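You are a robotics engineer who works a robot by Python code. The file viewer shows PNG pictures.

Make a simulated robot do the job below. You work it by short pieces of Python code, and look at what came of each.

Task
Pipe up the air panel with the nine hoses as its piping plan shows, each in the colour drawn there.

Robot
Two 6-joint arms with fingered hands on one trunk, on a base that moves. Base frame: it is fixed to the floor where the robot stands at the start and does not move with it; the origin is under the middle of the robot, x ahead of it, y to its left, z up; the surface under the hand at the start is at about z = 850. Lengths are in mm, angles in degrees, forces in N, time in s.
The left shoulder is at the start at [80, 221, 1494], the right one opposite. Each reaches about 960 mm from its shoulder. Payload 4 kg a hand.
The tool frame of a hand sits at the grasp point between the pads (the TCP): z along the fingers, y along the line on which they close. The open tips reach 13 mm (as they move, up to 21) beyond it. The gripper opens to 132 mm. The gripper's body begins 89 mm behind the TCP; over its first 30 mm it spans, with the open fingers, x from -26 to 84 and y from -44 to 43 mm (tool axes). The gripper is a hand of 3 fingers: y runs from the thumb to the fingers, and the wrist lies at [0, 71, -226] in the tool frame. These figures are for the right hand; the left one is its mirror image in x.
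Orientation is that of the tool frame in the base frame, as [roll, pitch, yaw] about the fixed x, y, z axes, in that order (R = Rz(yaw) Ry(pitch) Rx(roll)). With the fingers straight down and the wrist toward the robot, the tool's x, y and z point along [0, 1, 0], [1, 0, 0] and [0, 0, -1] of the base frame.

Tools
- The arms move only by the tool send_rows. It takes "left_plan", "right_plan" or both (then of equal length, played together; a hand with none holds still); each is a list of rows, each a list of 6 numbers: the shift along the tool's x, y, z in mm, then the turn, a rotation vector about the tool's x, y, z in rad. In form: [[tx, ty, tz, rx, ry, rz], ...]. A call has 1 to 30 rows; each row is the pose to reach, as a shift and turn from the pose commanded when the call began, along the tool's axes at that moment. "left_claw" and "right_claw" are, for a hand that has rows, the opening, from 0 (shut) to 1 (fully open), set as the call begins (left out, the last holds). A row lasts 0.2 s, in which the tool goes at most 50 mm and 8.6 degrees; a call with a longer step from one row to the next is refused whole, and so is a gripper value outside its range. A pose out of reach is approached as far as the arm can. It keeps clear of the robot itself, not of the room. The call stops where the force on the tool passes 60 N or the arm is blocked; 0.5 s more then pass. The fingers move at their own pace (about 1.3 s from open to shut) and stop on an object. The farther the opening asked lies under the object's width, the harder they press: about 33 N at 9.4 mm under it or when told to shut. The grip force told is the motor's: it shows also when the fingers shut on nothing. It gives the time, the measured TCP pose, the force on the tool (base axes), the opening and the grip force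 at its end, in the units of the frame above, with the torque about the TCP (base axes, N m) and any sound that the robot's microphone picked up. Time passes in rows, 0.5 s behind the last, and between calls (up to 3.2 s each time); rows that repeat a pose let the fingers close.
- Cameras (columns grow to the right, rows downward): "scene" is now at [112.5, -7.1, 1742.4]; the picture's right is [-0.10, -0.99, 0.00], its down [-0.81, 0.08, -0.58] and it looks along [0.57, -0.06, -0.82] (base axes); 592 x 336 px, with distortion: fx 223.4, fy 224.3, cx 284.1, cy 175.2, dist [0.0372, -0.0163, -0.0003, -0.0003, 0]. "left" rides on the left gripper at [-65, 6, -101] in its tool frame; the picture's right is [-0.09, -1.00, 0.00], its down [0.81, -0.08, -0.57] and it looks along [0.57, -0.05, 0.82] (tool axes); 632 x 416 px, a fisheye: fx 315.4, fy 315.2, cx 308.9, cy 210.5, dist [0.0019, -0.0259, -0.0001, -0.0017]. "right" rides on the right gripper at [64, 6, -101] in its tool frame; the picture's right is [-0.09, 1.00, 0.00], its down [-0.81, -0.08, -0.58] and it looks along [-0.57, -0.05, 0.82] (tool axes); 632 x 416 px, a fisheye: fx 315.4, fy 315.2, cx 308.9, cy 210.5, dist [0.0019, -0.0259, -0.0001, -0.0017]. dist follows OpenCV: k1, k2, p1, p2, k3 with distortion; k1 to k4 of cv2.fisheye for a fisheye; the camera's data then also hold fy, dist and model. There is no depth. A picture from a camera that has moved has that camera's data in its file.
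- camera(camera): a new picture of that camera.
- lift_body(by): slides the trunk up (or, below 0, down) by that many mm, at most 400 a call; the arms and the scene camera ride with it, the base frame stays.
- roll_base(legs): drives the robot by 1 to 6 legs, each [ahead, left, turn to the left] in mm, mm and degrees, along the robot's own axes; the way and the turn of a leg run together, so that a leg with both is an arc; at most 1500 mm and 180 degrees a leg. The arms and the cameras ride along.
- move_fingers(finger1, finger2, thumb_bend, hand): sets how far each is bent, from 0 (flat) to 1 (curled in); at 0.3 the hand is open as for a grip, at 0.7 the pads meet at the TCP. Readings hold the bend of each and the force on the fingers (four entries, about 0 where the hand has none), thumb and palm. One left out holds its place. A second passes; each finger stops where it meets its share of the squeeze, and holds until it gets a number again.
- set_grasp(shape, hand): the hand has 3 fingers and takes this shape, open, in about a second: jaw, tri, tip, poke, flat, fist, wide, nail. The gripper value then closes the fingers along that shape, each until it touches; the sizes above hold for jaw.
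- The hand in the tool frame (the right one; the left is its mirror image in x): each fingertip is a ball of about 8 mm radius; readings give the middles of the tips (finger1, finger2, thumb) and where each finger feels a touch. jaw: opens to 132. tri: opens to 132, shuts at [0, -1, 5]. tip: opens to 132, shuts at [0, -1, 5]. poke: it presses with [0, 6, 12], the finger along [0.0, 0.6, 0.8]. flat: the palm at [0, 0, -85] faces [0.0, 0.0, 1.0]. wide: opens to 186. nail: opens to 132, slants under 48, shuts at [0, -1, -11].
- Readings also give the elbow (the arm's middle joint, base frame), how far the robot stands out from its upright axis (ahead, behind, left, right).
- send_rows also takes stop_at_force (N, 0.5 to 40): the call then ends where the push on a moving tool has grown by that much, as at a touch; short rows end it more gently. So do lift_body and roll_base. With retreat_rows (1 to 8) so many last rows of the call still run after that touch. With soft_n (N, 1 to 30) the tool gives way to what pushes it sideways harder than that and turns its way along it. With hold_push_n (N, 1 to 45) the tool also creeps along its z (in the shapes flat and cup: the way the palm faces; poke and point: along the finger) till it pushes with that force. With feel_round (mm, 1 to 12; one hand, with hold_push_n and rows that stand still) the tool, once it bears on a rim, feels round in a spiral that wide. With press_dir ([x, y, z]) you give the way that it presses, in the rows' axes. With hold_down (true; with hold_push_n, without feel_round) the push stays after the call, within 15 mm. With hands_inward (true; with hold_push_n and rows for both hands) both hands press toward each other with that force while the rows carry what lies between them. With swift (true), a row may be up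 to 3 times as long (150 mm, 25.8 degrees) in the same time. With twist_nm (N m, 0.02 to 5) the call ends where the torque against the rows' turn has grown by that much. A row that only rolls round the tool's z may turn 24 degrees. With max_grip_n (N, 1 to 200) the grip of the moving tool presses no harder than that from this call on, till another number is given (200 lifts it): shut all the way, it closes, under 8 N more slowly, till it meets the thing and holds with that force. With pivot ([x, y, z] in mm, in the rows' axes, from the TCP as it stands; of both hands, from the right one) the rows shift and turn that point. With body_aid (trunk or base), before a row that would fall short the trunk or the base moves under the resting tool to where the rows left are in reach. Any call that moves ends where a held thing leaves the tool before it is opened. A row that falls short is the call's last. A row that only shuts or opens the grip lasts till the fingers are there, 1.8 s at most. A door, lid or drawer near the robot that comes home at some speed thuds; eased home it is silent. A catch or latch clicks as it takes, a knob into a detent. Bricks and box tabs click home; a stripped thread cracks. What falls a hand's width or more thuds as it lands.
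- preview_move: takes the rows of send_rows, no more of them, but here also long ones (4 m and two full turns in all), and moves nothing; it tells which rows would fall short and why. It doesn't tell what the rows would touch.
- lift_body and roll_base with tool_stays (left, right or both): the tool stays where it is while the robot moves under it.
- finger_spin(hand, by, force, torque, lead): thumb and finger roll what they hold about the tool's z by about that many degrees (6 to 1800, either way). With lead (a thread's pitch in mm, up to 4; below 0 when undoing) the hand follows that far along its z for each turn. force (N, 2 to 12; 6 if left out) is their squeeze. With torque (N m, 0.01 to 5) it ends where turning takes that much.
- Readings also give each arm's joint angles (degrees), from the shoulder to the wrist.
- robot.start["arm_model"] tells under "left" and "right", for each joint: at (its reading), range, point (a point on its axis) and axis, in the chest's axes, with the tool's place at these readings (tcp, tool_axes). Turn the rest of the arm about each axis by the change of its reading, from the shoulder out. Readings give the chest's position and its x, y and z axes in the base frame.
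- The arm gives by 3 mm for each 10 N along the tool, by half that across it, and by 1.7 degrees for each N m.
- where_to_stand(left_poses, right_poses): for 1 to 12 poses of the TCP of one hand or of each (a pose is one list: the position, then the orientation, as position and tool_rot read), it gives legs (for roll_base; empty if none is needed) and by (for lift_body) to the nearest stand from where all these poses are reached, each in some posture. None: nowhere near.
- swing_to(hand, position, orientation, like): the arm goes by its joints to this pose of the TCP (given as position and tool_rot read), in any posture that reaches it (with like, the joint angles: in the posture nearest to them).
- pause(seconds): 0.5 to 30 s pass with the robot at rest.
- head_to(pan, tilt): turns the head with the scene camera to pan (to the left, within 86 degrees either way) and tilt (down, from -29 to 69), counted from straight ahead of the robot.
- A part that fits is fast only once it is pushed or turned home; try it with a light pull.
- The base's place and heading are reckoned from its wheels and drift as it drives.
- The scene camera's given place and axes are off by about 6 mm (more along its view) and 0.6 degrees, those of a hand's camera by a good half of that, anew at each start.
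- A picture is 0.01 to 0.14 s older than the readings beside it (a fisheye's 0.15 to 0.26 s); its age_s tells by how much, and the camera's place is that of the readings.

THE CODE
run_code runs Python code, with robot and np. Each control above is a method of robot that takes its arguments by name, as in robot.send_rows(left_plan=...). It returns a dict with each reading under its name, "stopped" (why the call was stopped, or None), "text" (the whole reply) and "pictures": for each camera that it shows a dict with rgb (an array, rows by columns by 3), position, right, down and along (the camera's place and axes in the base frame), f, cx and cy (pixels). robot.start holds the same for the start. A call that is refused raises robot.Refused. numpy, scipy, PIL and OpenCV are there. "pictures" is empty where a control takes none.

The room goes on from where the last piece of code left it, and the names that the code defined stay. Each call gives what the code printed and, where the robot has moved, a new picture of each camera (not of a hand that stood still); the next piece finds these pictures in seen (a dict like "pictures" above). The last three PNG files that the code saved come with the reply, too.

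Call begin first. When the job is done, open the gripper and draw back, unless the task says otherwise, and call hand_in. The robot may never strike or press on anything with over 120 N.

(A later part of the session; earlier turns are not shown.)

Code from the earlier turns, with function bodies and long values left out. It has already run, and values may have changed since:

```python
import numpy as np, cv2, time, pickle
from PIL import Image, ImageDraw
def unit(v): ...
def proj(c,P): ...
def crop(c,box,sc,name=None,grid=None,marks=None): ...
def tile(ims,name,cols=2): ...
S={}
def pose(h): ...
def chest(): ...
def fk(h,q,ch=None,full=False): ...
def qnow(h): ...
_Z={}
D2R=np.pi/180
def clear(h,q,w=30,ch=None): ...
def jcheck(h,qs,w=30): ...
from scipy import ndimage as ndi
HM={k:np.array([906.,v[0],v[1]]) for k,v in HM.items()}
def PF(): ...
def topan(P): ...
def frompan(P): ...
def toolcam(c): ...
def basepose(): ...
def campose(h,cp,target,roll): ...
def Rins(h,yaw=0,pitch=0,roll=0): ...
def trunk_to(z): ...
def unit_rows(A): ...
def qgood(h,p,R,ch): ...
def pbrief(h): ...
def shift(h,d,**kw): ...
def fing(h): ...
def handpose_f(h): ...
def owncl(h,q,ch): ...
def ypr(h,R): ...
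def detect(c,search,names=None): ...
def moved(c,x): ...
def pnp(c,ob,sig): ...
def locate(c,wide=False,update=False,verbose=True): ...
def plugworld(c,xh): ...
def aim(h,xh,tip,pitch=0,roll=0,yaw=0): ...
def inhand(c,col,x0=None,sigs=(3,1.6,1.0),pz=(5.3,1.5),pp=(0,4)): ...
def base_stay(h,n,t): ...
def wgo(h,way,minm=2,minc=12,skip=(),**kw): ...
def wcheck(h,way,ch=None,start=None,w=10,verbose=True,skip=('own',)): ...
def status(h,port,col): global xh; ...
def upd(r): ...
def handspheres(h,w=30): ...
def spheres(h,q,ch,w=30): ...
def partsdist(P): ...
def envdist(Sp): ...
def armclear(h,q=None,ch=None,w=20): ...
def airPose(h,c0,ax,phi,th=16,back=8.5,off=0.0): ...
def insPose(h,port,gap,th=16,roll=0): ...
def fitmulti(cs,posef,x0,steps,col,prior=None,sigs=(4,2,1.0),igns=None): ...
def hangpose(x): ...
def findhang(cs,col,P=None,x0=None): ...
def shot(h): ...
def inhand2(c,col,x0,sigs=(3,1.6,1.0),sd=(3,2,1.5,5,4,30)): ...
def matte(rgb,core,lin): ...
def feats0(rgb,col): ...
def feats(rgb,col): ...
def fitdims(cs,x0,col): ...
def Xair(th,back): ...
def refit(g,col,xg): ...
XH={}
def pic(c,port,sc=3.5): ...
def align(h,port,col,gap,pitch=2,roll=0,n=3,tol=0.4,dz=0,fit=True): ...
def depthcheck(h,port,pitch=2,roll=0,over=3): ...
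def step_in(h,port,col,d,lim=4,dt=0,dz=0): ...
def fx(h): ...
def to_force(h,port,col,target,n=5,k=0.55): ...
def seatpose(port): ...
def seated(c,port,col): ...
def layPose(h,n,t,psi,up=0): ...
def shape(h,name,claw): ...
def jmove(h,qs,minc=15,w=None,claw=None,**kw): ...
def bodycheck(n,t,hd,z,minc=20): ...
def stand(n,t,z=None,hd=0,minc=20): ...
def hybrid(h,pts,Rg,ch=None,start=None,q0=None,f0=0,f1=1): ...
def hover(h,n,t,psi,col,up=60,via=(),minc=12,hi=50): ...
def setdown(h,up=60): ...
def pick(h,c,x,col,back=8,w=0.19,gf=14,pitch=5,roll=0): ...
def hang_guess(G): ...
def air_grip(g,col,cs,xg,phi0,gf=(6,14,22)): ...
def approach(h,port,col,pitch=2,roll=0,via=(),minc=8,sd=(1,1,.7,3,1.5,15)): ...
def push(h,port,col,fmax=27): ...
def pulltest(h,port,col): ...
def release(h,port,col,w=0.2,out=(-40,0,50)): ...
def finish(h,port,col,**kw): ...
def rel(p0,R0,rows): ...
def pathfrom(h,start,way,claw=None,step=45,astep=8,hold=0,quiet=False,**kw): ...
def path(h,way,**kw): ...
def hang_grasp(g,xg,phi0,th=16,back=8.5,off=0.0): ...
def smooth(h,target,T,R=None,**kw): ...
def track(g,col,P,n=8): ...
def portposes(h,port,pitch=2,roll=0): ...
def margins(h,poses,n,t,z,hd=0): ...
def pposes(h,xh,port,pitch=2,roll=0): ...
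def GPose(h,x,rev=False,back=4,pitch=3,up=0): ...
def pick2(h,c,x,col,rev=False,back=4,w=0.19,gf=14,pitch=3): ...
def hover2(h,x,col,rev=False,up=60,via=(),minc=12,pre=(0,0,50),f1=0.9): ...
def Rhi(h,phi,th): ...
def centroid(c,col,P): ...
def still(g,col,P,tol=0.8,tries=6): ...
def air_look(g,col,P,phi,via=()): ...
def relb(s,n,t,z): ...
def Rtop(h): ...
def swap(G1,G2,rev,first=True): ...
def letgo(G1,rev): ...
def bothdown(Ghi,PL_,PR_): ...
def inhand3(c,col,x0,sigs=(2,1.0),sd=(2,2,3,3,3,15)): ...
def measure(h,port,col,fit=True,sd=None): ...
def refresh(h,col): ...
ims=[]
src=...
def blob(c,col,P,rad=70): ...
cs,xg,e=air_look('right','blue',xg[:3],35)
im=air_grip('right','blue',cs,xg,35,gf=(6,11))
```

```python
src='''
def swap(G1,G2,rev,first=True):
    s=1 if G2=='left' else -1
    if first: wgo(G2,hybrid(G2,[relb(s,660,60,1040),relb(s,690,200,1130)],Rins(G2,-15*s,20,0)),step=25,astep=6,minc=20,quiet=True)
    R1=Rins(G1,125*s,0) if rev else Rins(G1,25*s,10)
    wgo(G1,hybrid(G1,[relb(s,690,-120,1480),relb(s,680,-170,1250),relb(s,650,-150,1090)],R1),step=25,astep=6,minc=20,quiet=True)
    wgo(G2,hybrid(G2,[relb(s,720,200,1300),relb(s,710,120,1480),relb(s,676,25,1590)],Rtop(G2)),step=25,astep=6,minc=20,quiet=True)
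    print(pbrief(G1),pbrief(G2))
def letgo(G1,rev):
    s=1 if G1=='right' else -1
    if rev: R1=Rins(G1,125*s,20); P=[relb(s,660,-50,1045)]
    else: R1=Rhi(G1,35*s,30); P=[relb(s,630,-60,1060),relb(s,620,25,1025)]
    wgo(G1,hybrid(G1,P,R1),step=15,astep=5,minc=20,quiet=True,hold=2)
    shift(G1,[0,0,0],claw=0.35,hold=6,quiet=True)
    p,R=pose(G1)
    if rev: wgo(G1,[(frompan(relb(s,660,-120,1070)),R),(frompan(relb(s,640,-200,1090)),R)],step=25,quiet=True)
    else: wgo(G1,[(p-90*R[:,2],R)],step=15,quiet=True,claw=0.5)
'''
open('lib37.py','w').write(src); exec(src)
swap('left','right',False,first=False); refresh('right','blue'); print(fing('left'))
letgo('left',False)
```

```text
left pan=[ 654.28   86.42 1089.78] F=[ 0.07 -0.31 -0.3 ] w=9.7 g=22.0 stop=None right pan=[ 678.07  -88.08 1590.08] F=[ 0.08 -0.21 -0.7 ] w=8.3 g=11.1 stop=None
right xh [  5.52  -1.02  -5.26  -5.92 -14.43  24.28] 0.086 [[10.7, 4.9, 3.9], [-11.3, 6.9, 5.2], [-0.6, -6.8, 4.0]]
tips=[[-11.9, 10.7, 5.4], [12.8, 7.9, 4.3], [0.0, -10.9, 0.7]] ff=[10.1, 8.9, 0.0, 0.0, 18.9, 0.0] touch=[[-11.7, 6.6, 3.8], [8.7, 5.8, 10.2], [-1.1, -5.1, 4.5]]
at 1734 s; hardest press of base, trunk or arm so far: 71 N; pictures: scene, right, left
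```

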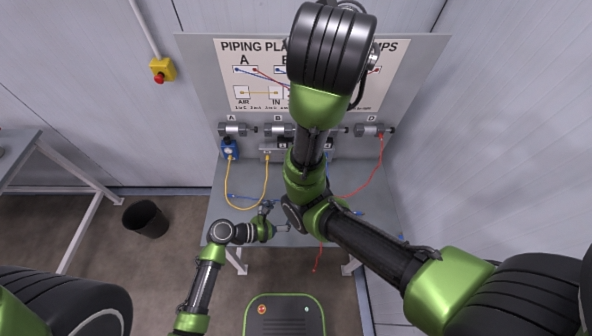

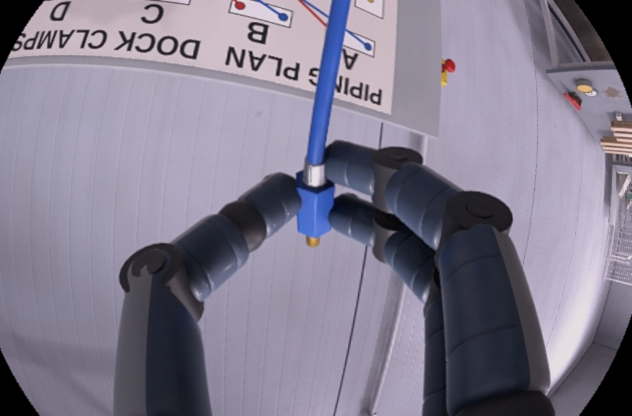

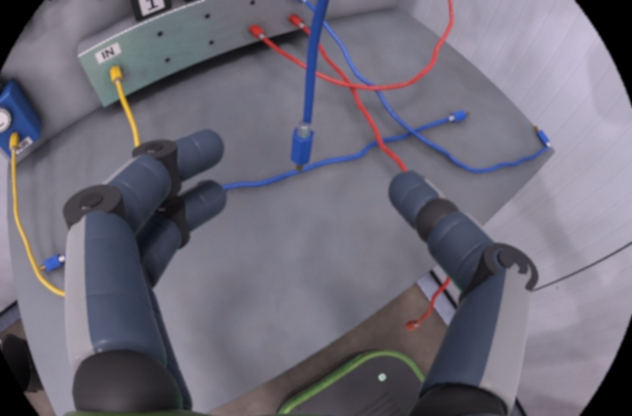

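```python
upd(robot.pause(seconds=15))
cs,xg,e=air_look('left','blue',np.array([625,-105,997.]),-35)
assert e<0.17
im=air_grip('left','blue',cs,xg,-35,gf=(6,11)); im.save('b.png')
```

```text
swing px 7.2
  swing px 0.6
locate ['1U', '2U', '3U', '1L', '2L'] x [-0.76  1.73  0.09  0.02 -0.01 -0.33] err 0.07
locate ['1U', '2U', '3U', '1L', '2L'] x [-0.64 -0.93 -0.12 -0.    0.03  0.15] err 0.18
hang [ 637.49 -106.52  993.43    0.5     0.37   11.09] 0.092
phi -41 [-13.  -4.  75.  85. -67.  -6.] 48
margin (40.6, array([ 583.,  -32., 1027.]), array([ -2., -17.,  92.,  82., -74.,  -3.])) clear (148, 'table', 28, array([ 634., -104., 1001.])) jump 5
  [ 637.5  -107.3   994.12    0.32   -0.11   12.28] 0.051
  [ 637.96 -107.68  994.14    0.07   -0.17   12.6 ] 0.054 off [-0.57 -0.42  0.09]
  grip 6 [  5.77   2.58  -6.09   6.46 -15.66  32.46] 0.065
  grip 11 [  5.95   2.39  -5.65   6.48 -15.65  31.97] 0.061
left pan=[ 635.17 -104.21 1001.08] F=[ 0.17 -1.22  0.2 ] w=9.0 g=10.5 stop=None tips=[[-11.4, 9.5, 5.3], [11.9, 9.1, 6.4], [-0.3, -14.7, 4.0]] ff=[4.1, 6.8, 0.0, 0.0, 11.5, 0.1] touch=[[-11.2, 4.1, 3.0], [11.7, 3.9, 4.9], [1.5, -9.2, 5.1]]
at 1796 s; hardest press of base, trunk or arm so far: 71 N; pictures: scene, left, a.png, b.png
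```

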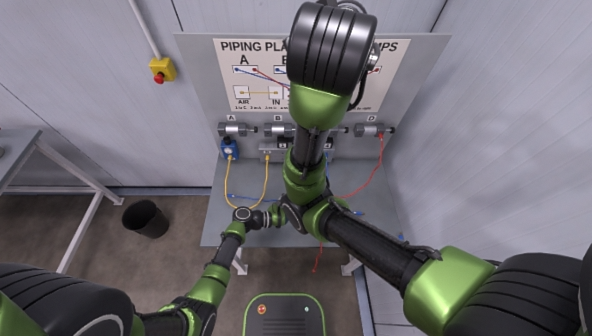

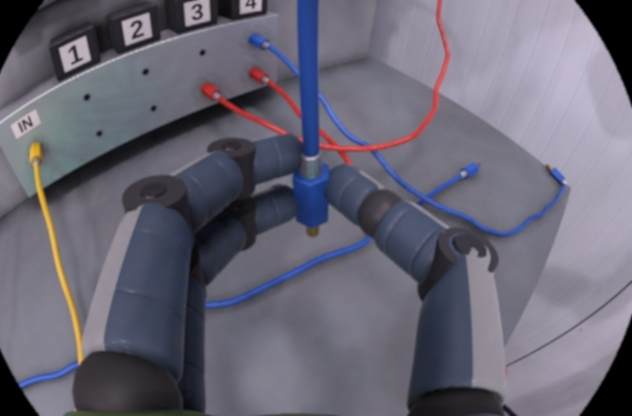

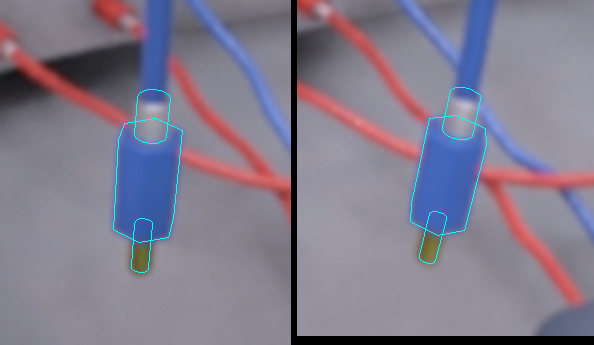

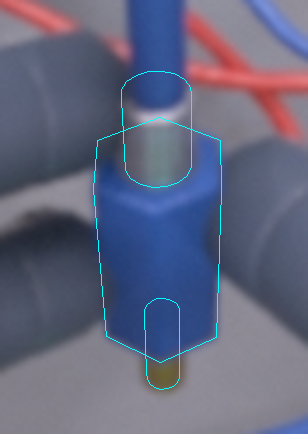

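```python
src='''
def tighten(h,col,gf=(16,22)):
    for f in gf: upd(robot.send_rows(**{h+'_plan':[[0]*6]*5,h+'_claw':0.0},max_grip_n=f))
    refresh(h,col)
'''
open('lib38.py','w').write(src); exec(src)
bothdown('right',(680,60,1070),(670,-330,1170))
stand(200,-160,1555)
h='left'; tighten(h,'blue'); refresh('right','blue')
ims=approach(h,'3U','blue',roll=-4,via=[aim(h,XH[h],HM['3U']+[-110,30,60],2,-4)]); tile(ims,'a.png')
```

```text
base None [ 196.28 -159.7     0.31]
left xh [  5.46   2.18  -4.26   6.64 -15.89  33.6 ] 0.059 [[-10.8, 3.7, 2.9], [10.8, 5.3, 5.0], [1.4, -7.4, 3.1]]
right xh [  5.37  -0.83  -4.78  -6.07 -14.91  26.4 ] 0.056 [[11.3, 4.6, 4.0], [-11.3, 6.0, 5.0], [-1.7, -7.1, 3.8]]
depth: out of reach
Traceback (most recent call last):
  File "code170", line 10, in <module>
    ims=approach(h,'3U','blue',roll=-4,via=[aim(h,XH[h],HM['3U']+[-110,30,60],2,-4)]); tile(ims,'a.png')
AssertionError
at 1817 s; hardest press of base, trunk or arm so far: 71 N; pictures: scene, right, left
```

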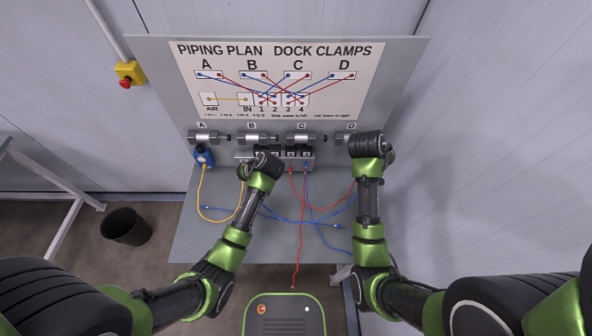

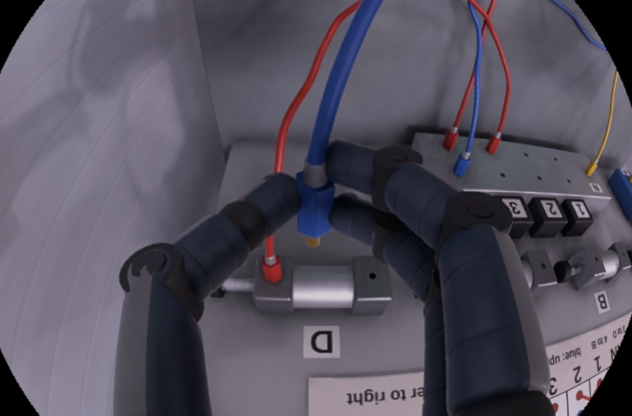

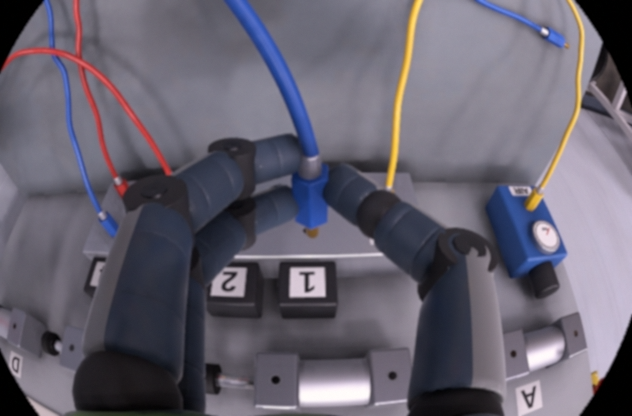

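```python
for n,t,z in[(196,-160,1520),(196,-160,1490),(210,-200,1520),(210,-220,1540),(210,-200,1500)]: print(n,t,z,margins('left',portposes('left','3U',2,-4),n,t,z),margins('right',portposes('right','DL'),n,t,z))
print(pbrief('right'))
```

```text
196 -160 1520 [(26, 19.6), (24, 65.4), (16, 95.1), (4, 158.6)] [(20, 61.6), (16, 96.5), (11, 137.6), (1, 197.6)]
196 -160 1490 [(26, 19.6), (20, 65.4), (13, 95.1), (1, 158.6)] [(17, 61.6), (13, 96.5), (8, 137.6), (-2, 197.6)]
210 -200 1520 [(28, 19.7), (22, 65.4), (16, 95.2), (4, 158.7)] [(16, 61.6), (13, 96.5), (8, 137.5), (-2, 197.6)]
210 -220 1540 [(31, 19.7), (26, 65.4), (19, 95.2), (7, 158.7)] [(17, 61.6), (14, 96.5), (9, 137.5), (-1, 197.6)]
210 -200 1500 [(25, 19.7), (20, 65.4), (14, 95.2), (2, 158.7)] [(14, 61.6), (11, 96.5), (6, 137.5), (-4, 197.6)]
right pan=[ 740.56 -433.61 1139.98] F=[-0.11 -0.09 -0.6 ] w=8.3 g=10.6 stop=None
at 1817 s; hardest press of base, trunk or arm so far: 71 N; pictures: none, as the robot has not moved
```

```python
p,R=pose('right'); wgo('right',[(frompan([735,-500,1160]),R)],step=25,quiet=True)
bodycheck(*basepose(),1520); trunk_to(1520)
h='left'
ims=approach(h,'3U','blue',roll=-4,via=[aim(h,XH[h],HM['3U']+[-100,30,50],2,-4)]); tile(ims,'a.png')
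```

```text
depth: q [-30.  43.  37. -42. -83. -54.] margin 25 room (19.2, 'parts', 22)
locate ['1U', '3U', '1L', '2L'] x [ 1.95 -0.85 -0.77 -0.02  0.01  0.12] err 0.14
  align 3U: err=[-11.32  -0.94   0.41] yaw/pitch=[-0.27  1.55] xh=[  5.51   2.17  -4.22   6.38 -16.22  33.66] e=0.07 holes=['1U', '3U', '1L', '2L']
  align 3U: err=[ 2.38  0.18 -1.25] yaw/pitch=[0.32 2.55] xh=[  6.21   2.23  -5.36   6.51 -15.62  33.84] e=0.07 holes=['1U', '3U', '1L', '2L']
  align 3U: err=[-8.6   0.2  -1.23] yaw/pitch=[0.34 2.61] xh=[  6.23   2.23  -5.36   6.53 -15.56  34.11] e=0.07 holes=['1U', '3U', '1L', '2L']
  align 3U: err=[-1.87  0.38  1.25] yaw/pitch=[-0.11  1.97] xh=[  5.55   2.13  -4.13   6.56 -15.65  33.51] e=0.06 holes=['1U', '1L', '2L']
  align 3U: err=[ 0.08 -0.69  0.47] yaw/pitch=[0.04 2.29] xh=[  5.8    2.22  -4.56   6.62 -15.27  34.18] e=0.06 holes=['1U', '1L', '2L']
  align 3U: err=[ 0.28  0.28 -0.68] yaw/pitch=[-0.28  1.48] xh=[  5.45   2.18  -3.91   6.35 -16.07  34.07] e=0.07 holes=['1U', '1L', '2L']
at 1827 s; hardest press of base, trunk or arm so far: 71 N; pictures: scene, right, left, a.png
```

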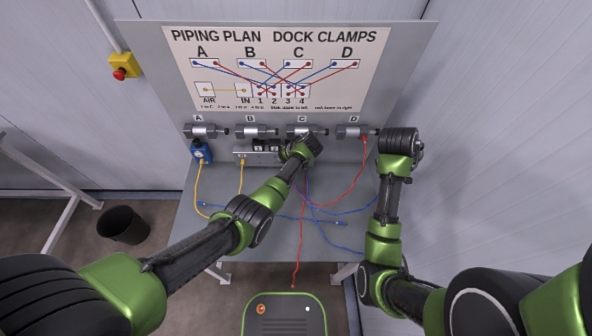

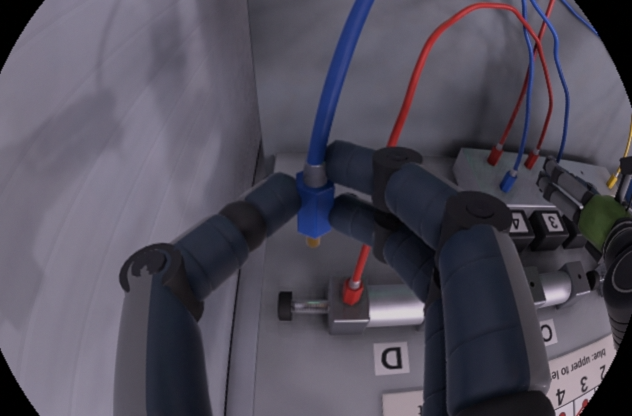

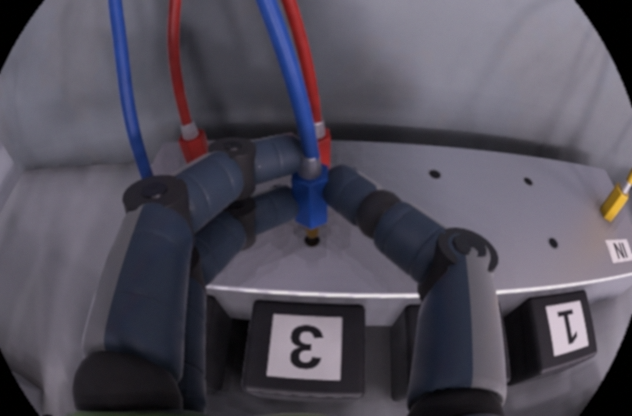

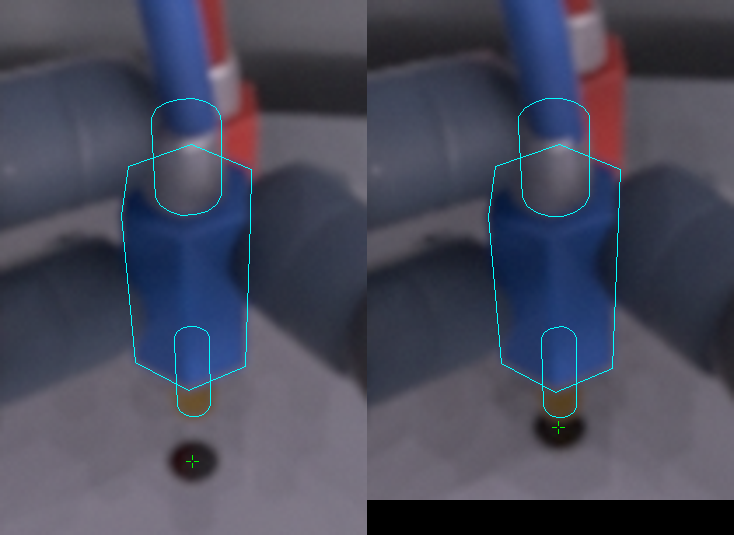

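```python
src='''
TT={'left':[],'right':[]}
def inhand3(c,col,x0,sigs=(2,1.0),sd=(2,2,3,3,3,15)):
    h=c['h']; x0=np.array(x0,float); sg=1 if h=='left' else -1
    T=S.get(h+'_touch')
    if T and T[2] is not None: TT[h].append(T[2])
    th=np.mean([[0,0,3.4]]+TT[h],axis=0)
    pr=lambda x: np.r_[(x-x0)/np.array(sd)*1.5,(x[2]+th[2]+(x[0]-sg*th[0])*np.tan(-x[4]*D2R))/0.04]
    return fitmulti([toolcam(c)],handpose_f(h),x0,[.3,.3,.5,1,1.5,4],col,prior=pr,sigs=sigs,igns=[c['fm']])
def tighten(h,col,gf=(16,22)):
    for f in gf: upd(robot.send_rows(**{h+'_plan':[[0]*6]*5,h+'_claw':0.0},max_grip_n=f))
    TT[h].clear(); refresh(h,col)
'''
open('lib39.py','w').write(src); exec(src)
XH['left']=np.array([5.78,2.2,-4.6,6.5,-15.7,34.])
ok=finish('left','3U','blue'); print(ok)
```

```text
tip=[-0.16  0.28 -0.06] F=[-0.02 -0.2  -0.8 ] g=22.0 ff=[8.4, 12.0, 0.1, 0.0, 21.5, 0.1] 
  tip=[ 1.94  0.09 -0.13] F=[-2.33  0.84  0.3 ] g=21.5 ff=[8.9, 11.9, 0.1, 0.1, 22.0, 0.0] 
  tip=[2.84 0.17 0.45] F=[-3.32 -0.06 -0.4 ] g=21.7 ff=[8.7, 12.0, 0.0, 0.0, 21.6, 0.1] 
  tip=[6.33 0.13 0.3 ] F=[-6.1   1.33  0.7 ] g=22.1 ff=[9.0, 11.6, 0.1, 0.0, 22.8, 0.0] 
  tip=[7.43 0.07 0.44] F=[-11.79  -0.3    1.3 ] g=22.0 ff=[9.7, 12.8, 0.0, 0.0, 23.1, 0.0] 
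  tip=[ 9.36  0.34 -0.08] F=[-20.84   0.64   3.3 ] g=22.1 ff=[10.7, 13.2, 0.0, 0.0, 24.5, 0.0] 
  >> heard: snap
  tip=[13.84  0.9  -0.3 ] F=[-17.31   0.78   4.4 ] g=22.4 ff=[10.8, 13.2, 0.0, 0.0, 24.6, 0.1] 
  tip=[13.2   0.8   0.56] F=[-5.18 -1.48  0.4 ] g=21.8 ff=[10.0, 13.1, 0.0, 0.1, 23.0, 0.0] 
  tip=[12.42  0.57  0.75] F=[5.61 0.83 1.1 ] g=22.1 ff=[8.8, 12.6, 0.1, 0.0, 23.1, 0.0] 
pull 5.6 depth 12.4 held
  tip=[12.6   0.57  0.67] F=[2.26 0.47 2.4 ] g=22.0 ff=[9.1, 12.7, 0.0, 0.0, 23.3, 0.0] 
seat 3U (array([-0.14, 33.06]), 0.14931748114649113)
True
at 1848 s; hardest press of base, trunk or arm so far: 71 N; pictures: scene, left, a.png
```

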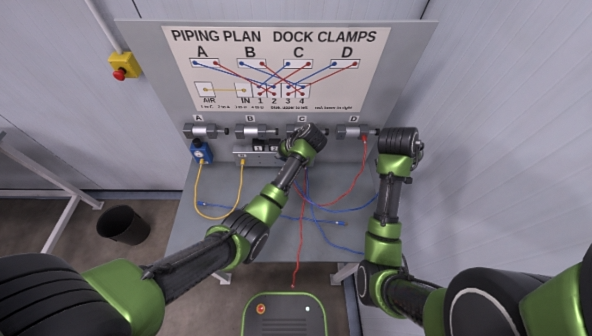

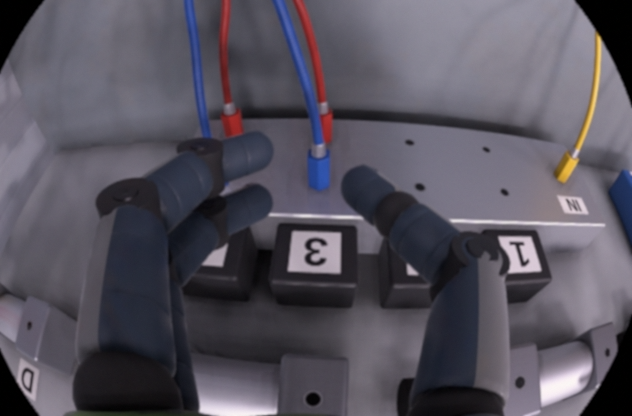

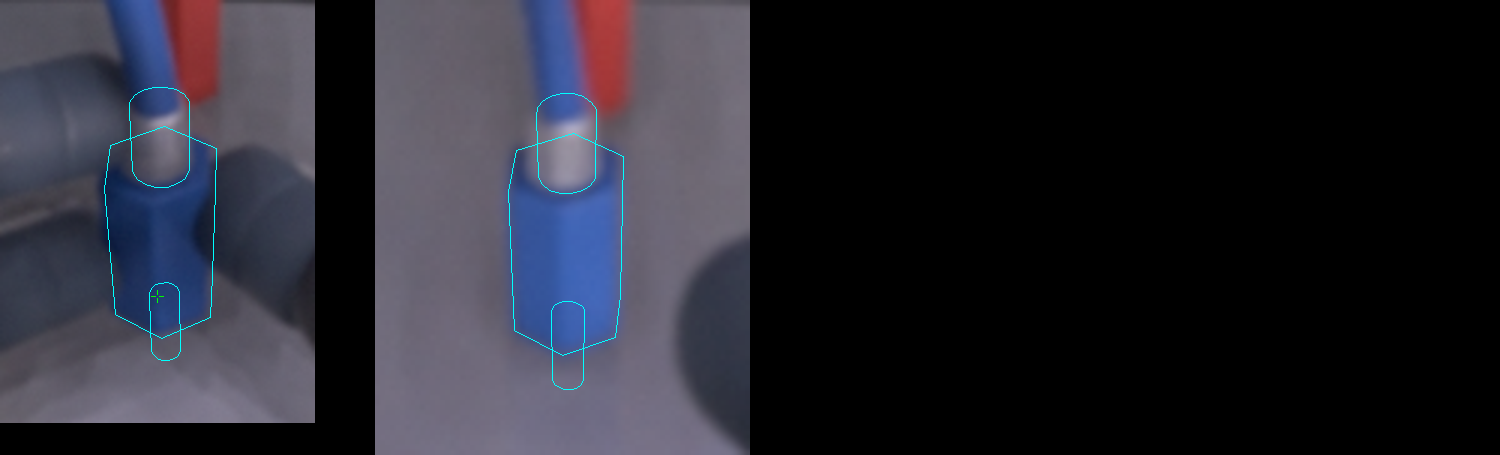

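```python
p,R=pose('left'); wgo('left',[(frompan([780,-150,1050]),R),(frompan([740,80,1090]),Rins('left',-10,20))],step=30,quiet=True)
bodycheck(*basepose(),1580); trunk_to(1580)
h='right'; tighten(h,'blue')
ims=approach(h,'DL','blue',via=[aim(h,XH[h],HM['DL']+[-100,-10,50],2,0)]); tile(ims,'a.png')
```

```text
right xh [  6.12  -0.58  -5.45  -5.73 -13.99  25.24] 0.054 [[10.3, 5.6, 3.4], [-10.4, 6.0, 5.1], [0.2, -7.2, 4.4]]
depth: q [ -7.  27.  78. -42. -90. -88.] margin 25 room (60.0, 'panel', 22)
locate: no holes
  align DL: err=[-16.6    0.27  -1.24] yaw/pitch=[0.34 1.48] xh=[  6.1   -0.56  -5.36  -5.59 -14.45  25.57] e=0.06 holes=['CL', 'DL']
  align DL: err=[ 0.61  0.21 -0.49] yaw/pitch=[-0.09  2.1 ] xh=[  6.18  -0.6   -5.46  -5.39 -14.19  25.74] e=0.07 holes=['DL']
  align DL: err=[-10.32   0.26  -0.53] yaw/pitch=[0.02 2.14] xh=[  6.23  -0.61  -5.54  -5.28 -14.15  25.4 ] e=0.07 holes=['DL']
  align DL: err=[0.98 1.59 0.87] yaw/pitch=[-0.04  2.52] xh=[  6.38  -0.62  -5.67  -5.37 -13.87  25.31] e=0.07 holes=[]
  align DL: err=[0.57 1.62 0.06] yaw/pitch=[-0.07  2.  ] xh=[  6.34  -0.62  -5.62  -5.42 -13.83  25.63] e=0.06 holes=[]
  align DL: err=[-0.14 -0.91  0.38] yaw/pitch=[-0.06  2.03] xh=[  6.39  -0.6   -5.72  -5.42 -13.79  25.77] e=0.06 holes=[]
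at 1862 s; hardest press of base, trunk or arm so far: 71 N; pictures: scene, right, left, a.png
```

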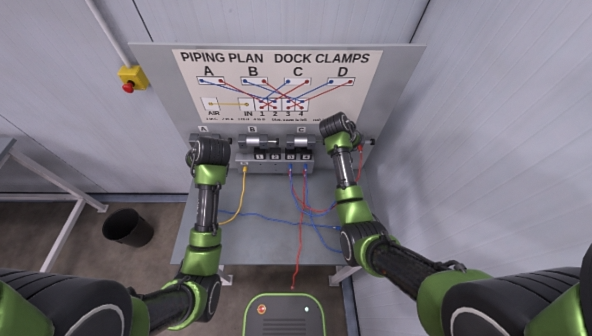

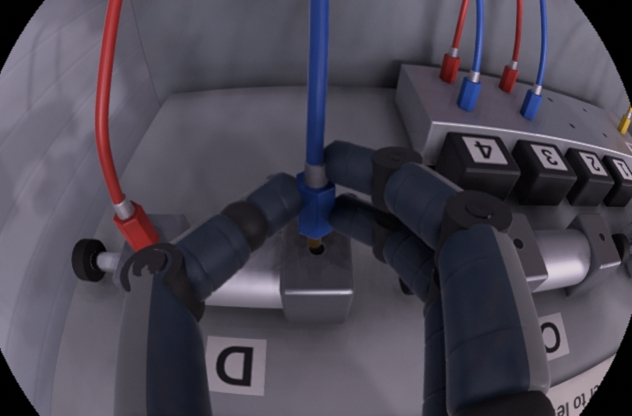

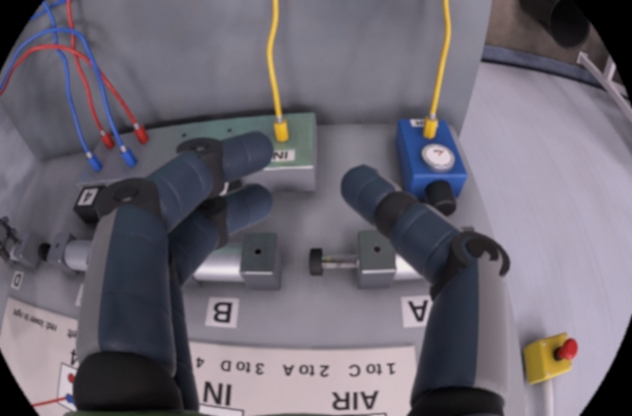

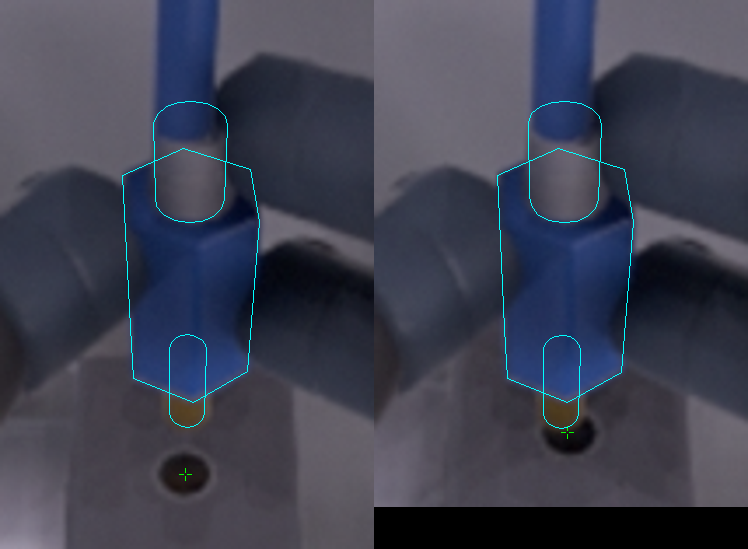

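```python
ok=finish('right','DL','blue'); print(ok)
```

```text
tip=[-1.6  -0.96  0.43] F=[ 0.06 -0.41 -0.5 ] g=22.5 ff=[9.0, 11.1, 0.1, 0.0, 20.9, 0.1] 
  tip=[-0.8  -1.08  0.58] F=[-0.18 -0.79 -0.8 ] g=22.3 ff=[9.0, 11.2, 0.1, 0.1, 20.9, 0.0] 
  tip=[1.7  0.53 0.09] F=[-0.66  1.38 -0.3 ] g=22.0 ff=[8.9, 11.3, 0.0, 0.0, 21.0, 0.1] 
  tip=[ 3.68 -0.9  -0.42] F=[-4.92  1.01  0.5 ] g=21.9 ff=[9.1, 12.2, 0.0, 0.0, 20.8, 0.0] 
  tip=[ 7.45 -0.36 -0.09] F=[-6.88  1.51 -0.3 ] g=21.9 ff=[9.5, 11.5, 0.0, 0.1, 20.9, 0.1] 
  tip=[ 8.24 -1.11 -0.52] F=[-12.67   1.91   1.9 ] g=21.9 ff=[10.7, 12.6, 0.0, 0.0, 21.7, 0.0] 
  tip=[10.16 -0.77 -1.07] F=[-19.37   2.29   2.7 ] g=22.2 ff=[12.8, 12.8, 0.0, 0.0, 22.2, 0.0] 
  >> heard: snap
  tip=[14.62 -0.77 -0.38] F=[-17.53   0.6    1.8 ] g=21.8 ff=[12.7, 12.0, 0.1, 0.1, 22.6, 0.0] 
  tip=[14.18 -0.73  0.18] F=[-5.05  1.73  1.1 ] g=22.0 ff=[11.1, 12.0, 0.1, 0.0, 21.2, 0.0] 
  tip=[13.36 -1.26  0.28] F=[5.09 2.59 0.4 ] g=21.9 ff=[9.7, 11.8, 0.1, 0.0, 20.6, 0.0] 
pull 5.1 depth 13.4 held
  tip=[13.78 -0.88  0.36] F=[-0.2   1.03  2.3 ] g=21.4 ff=[9.8, 11.2, 0.0, 0.0, 21.4, 0.1] 
seat DL (array([ 0.32, 22.37]), 0.148798082568614)
True
at 1883 s; hardest press of base, trunk or arm so far: 71 N; pictures: scene, right, a.png
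```

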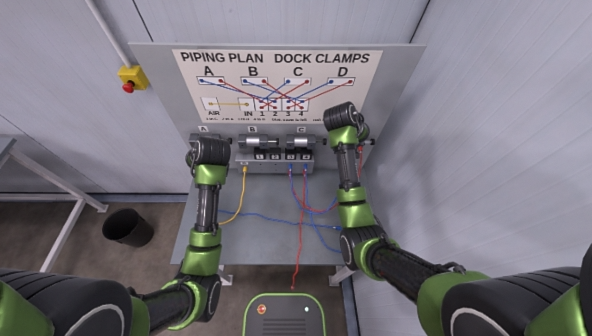

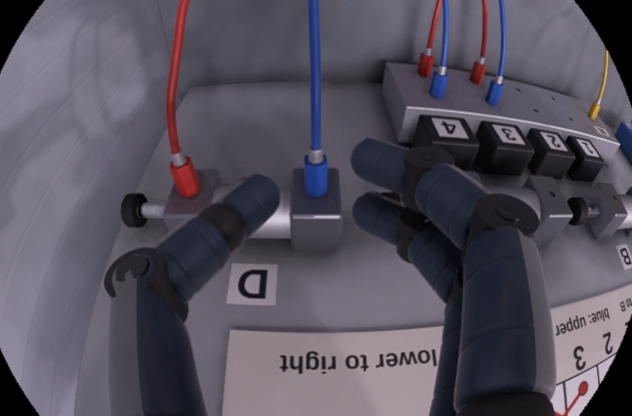

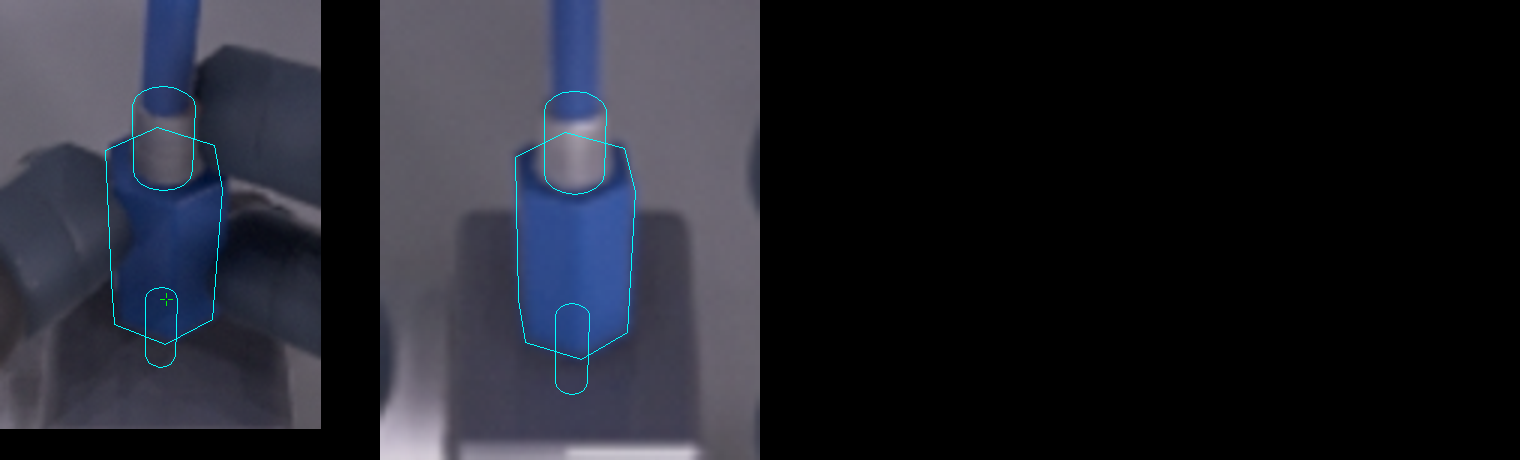

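```python
p,R=pose('right'); wgo('right',[(frompan([760,-390,1200]),R)],step=30,quiet=True)
stand(0,0)
print(qnow('left'),qnow('right'),pbrief('left'),pbrief('right'))
def overlay(c,h,sc=2.2,box=None,w=20):
    Sp=spheres(h,qnow(h),chest(),w); pf=fk(h,qnow(h))[0]; Sp[:,:3]+=pose(h)[0]-pf
    box=box or [0,0,c['rgb'].shape[1],c['rgb'].shape[0]]
    I=crop(c,box,sc); D=ImageDraw.Draw(I); a=np.linspace(0,2*np.pi,30)
    for s_ in Sp[20:]:
        d=s_[:3]-c['position']; L=np.linalg.norm(d); d/=L
        if d@c['along']<0.2 or L<s_[3]*1.2: continue
        u=unit(np.cross(d,[0.1,0.2,1])); v=np.cross(d,u); r=s_[3]/np.sqrt(1-(s_[3]/L)**2)
        uv=(proj(c,s_[:3]+r*(np.outer(np.cos(a),u)+np.outer(np.sin(a),v)))-box[:2]+.5)*sc
        D.line([tuple(x) for x in uv],fill=(255,255,0))
    return I
for h in('left','right'):
    p,R,pts,axs=fk(h,qnow(h),chest(),True); print(h,topan(pts),np.linalg.norm(np.diff(pts,axis=0),axis=1))
print(_Z['left'])
```

```text
base None [1.66 5.17 0.33]
[  -5.5    5.   118.7  -38.9  -98.1 -102.1] [  -8.5   14.1  116.3  -45.8 -109.8 -104.8] left pan=[ 546.6   245.38 1152.88] F=[-0.02 -0.2  -0.3 ] w=26.5 g=0.0 stop=None right pan=[ 559.89 -229.47 1199.88] F=[ 0.24  0.38 -0.2 ] w=26.4 g=0.1 stop=None
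left [[  79.15  222.83 1681.54]
 [  79.23  222.87 1577.93]
 [ 149.67  216.24 1207.67]
 [ 261.16  205.42 1236.98]
 [ 453.66  186.72 1366.15]
 [ 479.52  227.95 1315.87]] [103.6  376.96 115.79 232.57  69.98]
right [[  78.88 -218.87 1681.26]
 [  78.97 -218.82 1577.66]
 [ 206.05 -199.72 1223.28]
 [ 312.76 -183.85 1265.42]
 [ 487.87 -157.87 1416.28]
 [ 506.36 -202.77 1365.94]] [103.6  376.96 115.82 232.59  69.95]
{'S': array([ 74.1, 220.5,   0.5]), 'u': array([  39.38, -374.89]), 'f': array([ -36.57, -342.15]), 'w': array([  -0.04,   70.69, -225.56]), 'R0': array([[ 0.  ,  0.76,  0.65],
       [ 1.  , -0.  ,  0.  ],
       [ 0.  ,  0.65, -0.76]]), 's': 1}
at 1887 s; hardest press of base, trunk or arm so far: 71 N; pictures: scene, right, left
```

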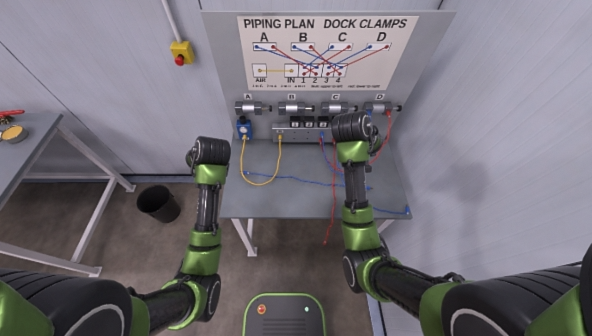

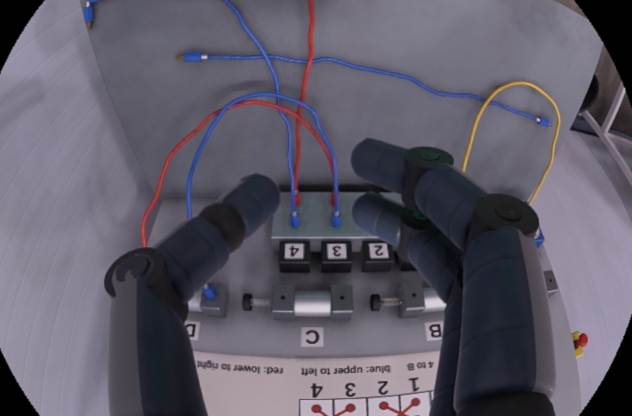

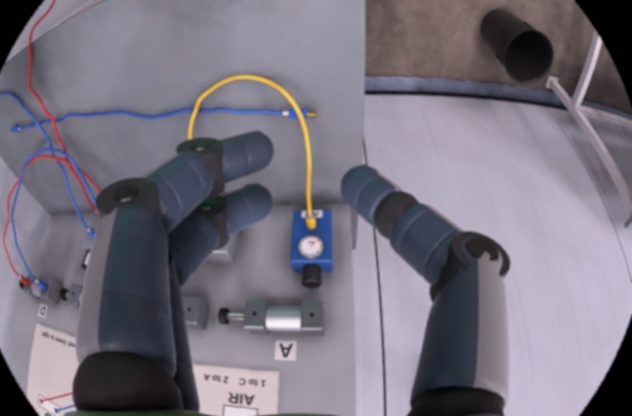

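```python
def findview(h,target,dirs,dists,minc=40):
    best=[]
    for d in dirs:
      for L in dists:
        cp=target+PF()@unit(d)*L
        for roll in range(-180,180,20):
            p,R=campose(h,cp,target,roll); q,m=qgood(h,p,R,chest())
            if m>5:
                cl=clear(h,q,130)
                if cl[0]>minc and owncl(h,q,chest())>10: best.append((m-0.03*np.abs(q-qnow(h)).sum(),q,roll,L,d))
    best.sort(key=lambda b:-b[0]); return best
Wl=fk('left',qnow('left'),chest(),True)[2][4]+[0,0,-50]
b=findview('right',Wl,[(0,-1,0),(0.2,-1,0.1),(0.2,-1,-0.2)],[300,340]); print([(round(x[0]),np.round(x[1]),x[2:]) for x in b[:3]])
jmove('right',[b[0][1]],claw=1.0,quiet=True,hold=4)
c=shot('right'); overlay(c,'left').save('a.png'); VW=[(c,qnow('left'),pose('left'),chest())]
```

```text
[(22, array([  -2.,   13.,  111.,   56.,  -88., -144.]), (-160, 300, (0.2, -1, -0.2))), (19, array([   3.,   14.,  109.,   59.,  -91., -147.]), (-160, 340, (0.2, -1, -0.2))), (15, array([  -6.,   15.,  126.,   43.,  -90., -150.]), (-180, 300, (0.2, -1, 0.1)))]
at 1892 s; hardest press of base, trunk or arm so far: 71 N; pictures: scene, right, a.png
```

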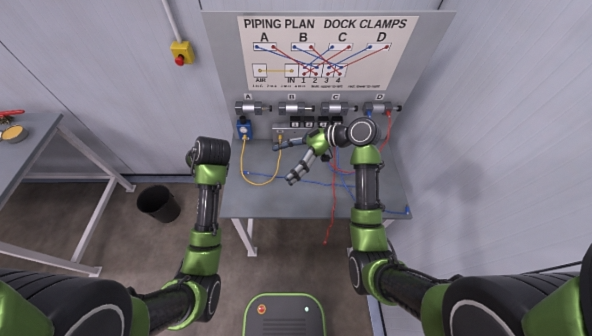

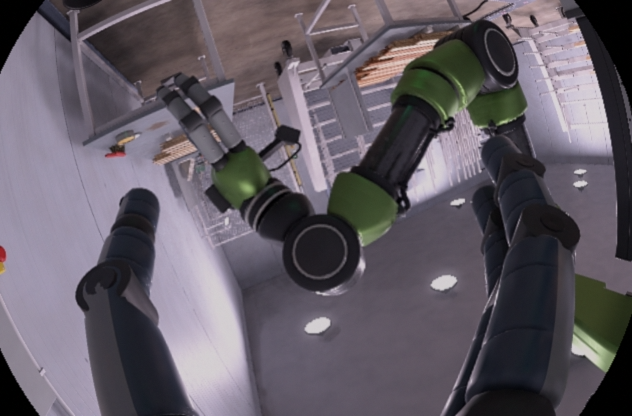

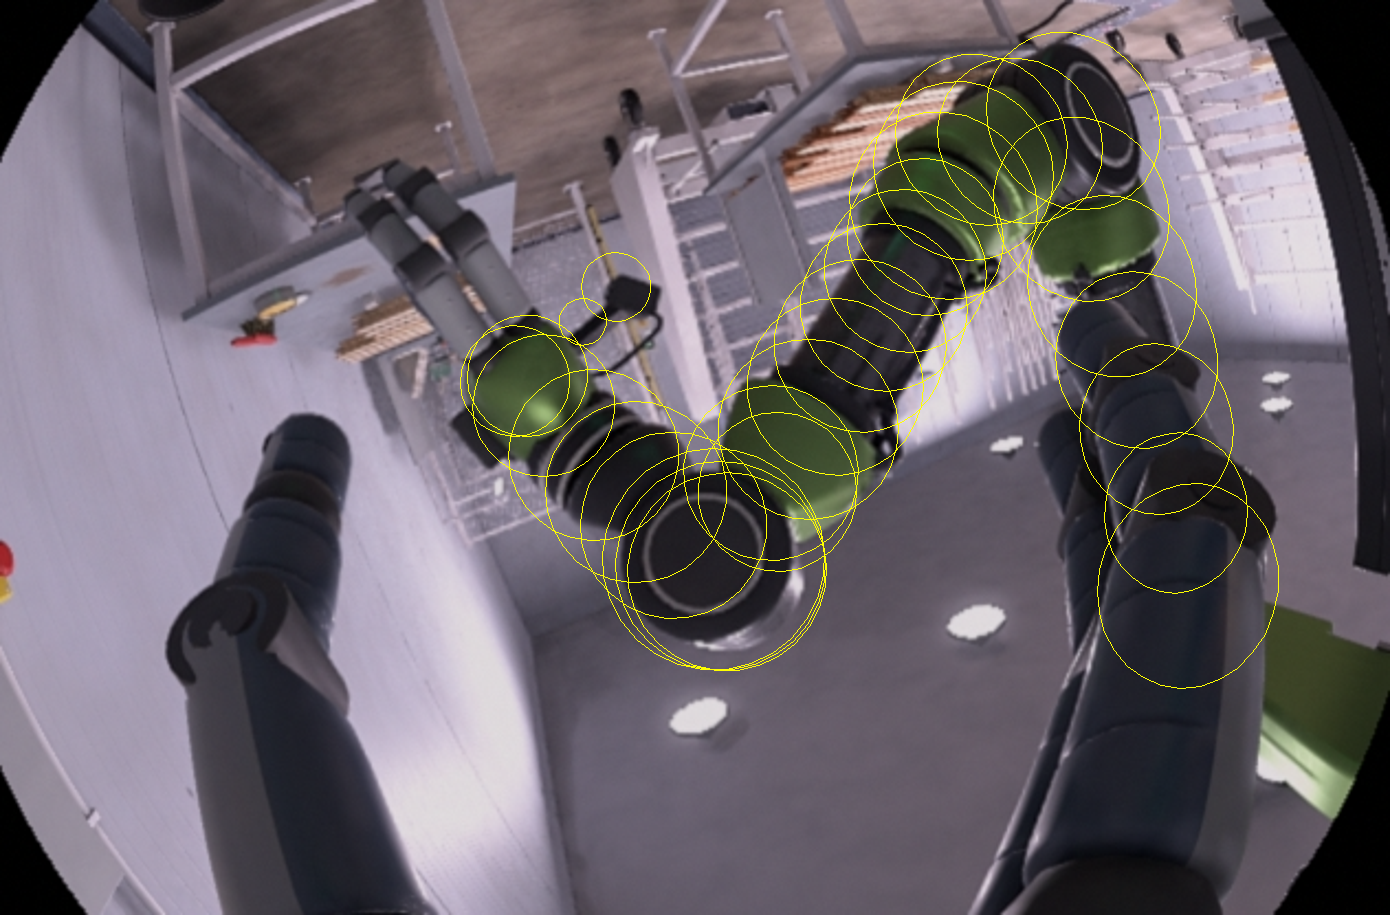

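```python
q=qnow('left').copy(); q[3]=50; q[4]=-60
print(jcheck('left',[q]))
jmove('left',[q],quiet=True,hold=4)
c=shot('right'); overlay(c,'left').save('a.png'); VW.append((c,qnow('left'),pose('left'),chest())); crop(c,[140,40,520,330],3.5,'b.png')
```

```text
(np.float64(-12.359458158771737), 'arm', 0)
Traceback (most recent call last):
  File "code178", line 3, in <module>
    jmove('left',[q],quiet=True,hold=4)
    ~~~~~^^^^^^^^^^^^^^^^^^^^^^^^^^^^^^
RuntimeError: clearance (np.float64(-13.905934932086062), 'arm', 0)
at 1892 s; hardest press of base, trunk or arm so far: 71 N; pictures: none, as the robot has not moved
```

```python
q=qnow('left').copy(); q[3]=-100; q[4]=-30
print(jcheck('left',[q]))
jmove('left',[q],quiet=True,hold=4)
c=shot('right'); overlay(c,'left').save('a.png'); VW.append((c,qnow('left'),pose('left'),chest())); crop(c,[140,40,520,380],3.,'b.png')
```

```text
(np.float64(132.59712231415816), 'arm', 30)
at 1895 s; hardest press of base, trunk or arm so far: 71 N; pictures: scene, left, a.png, b.png
```

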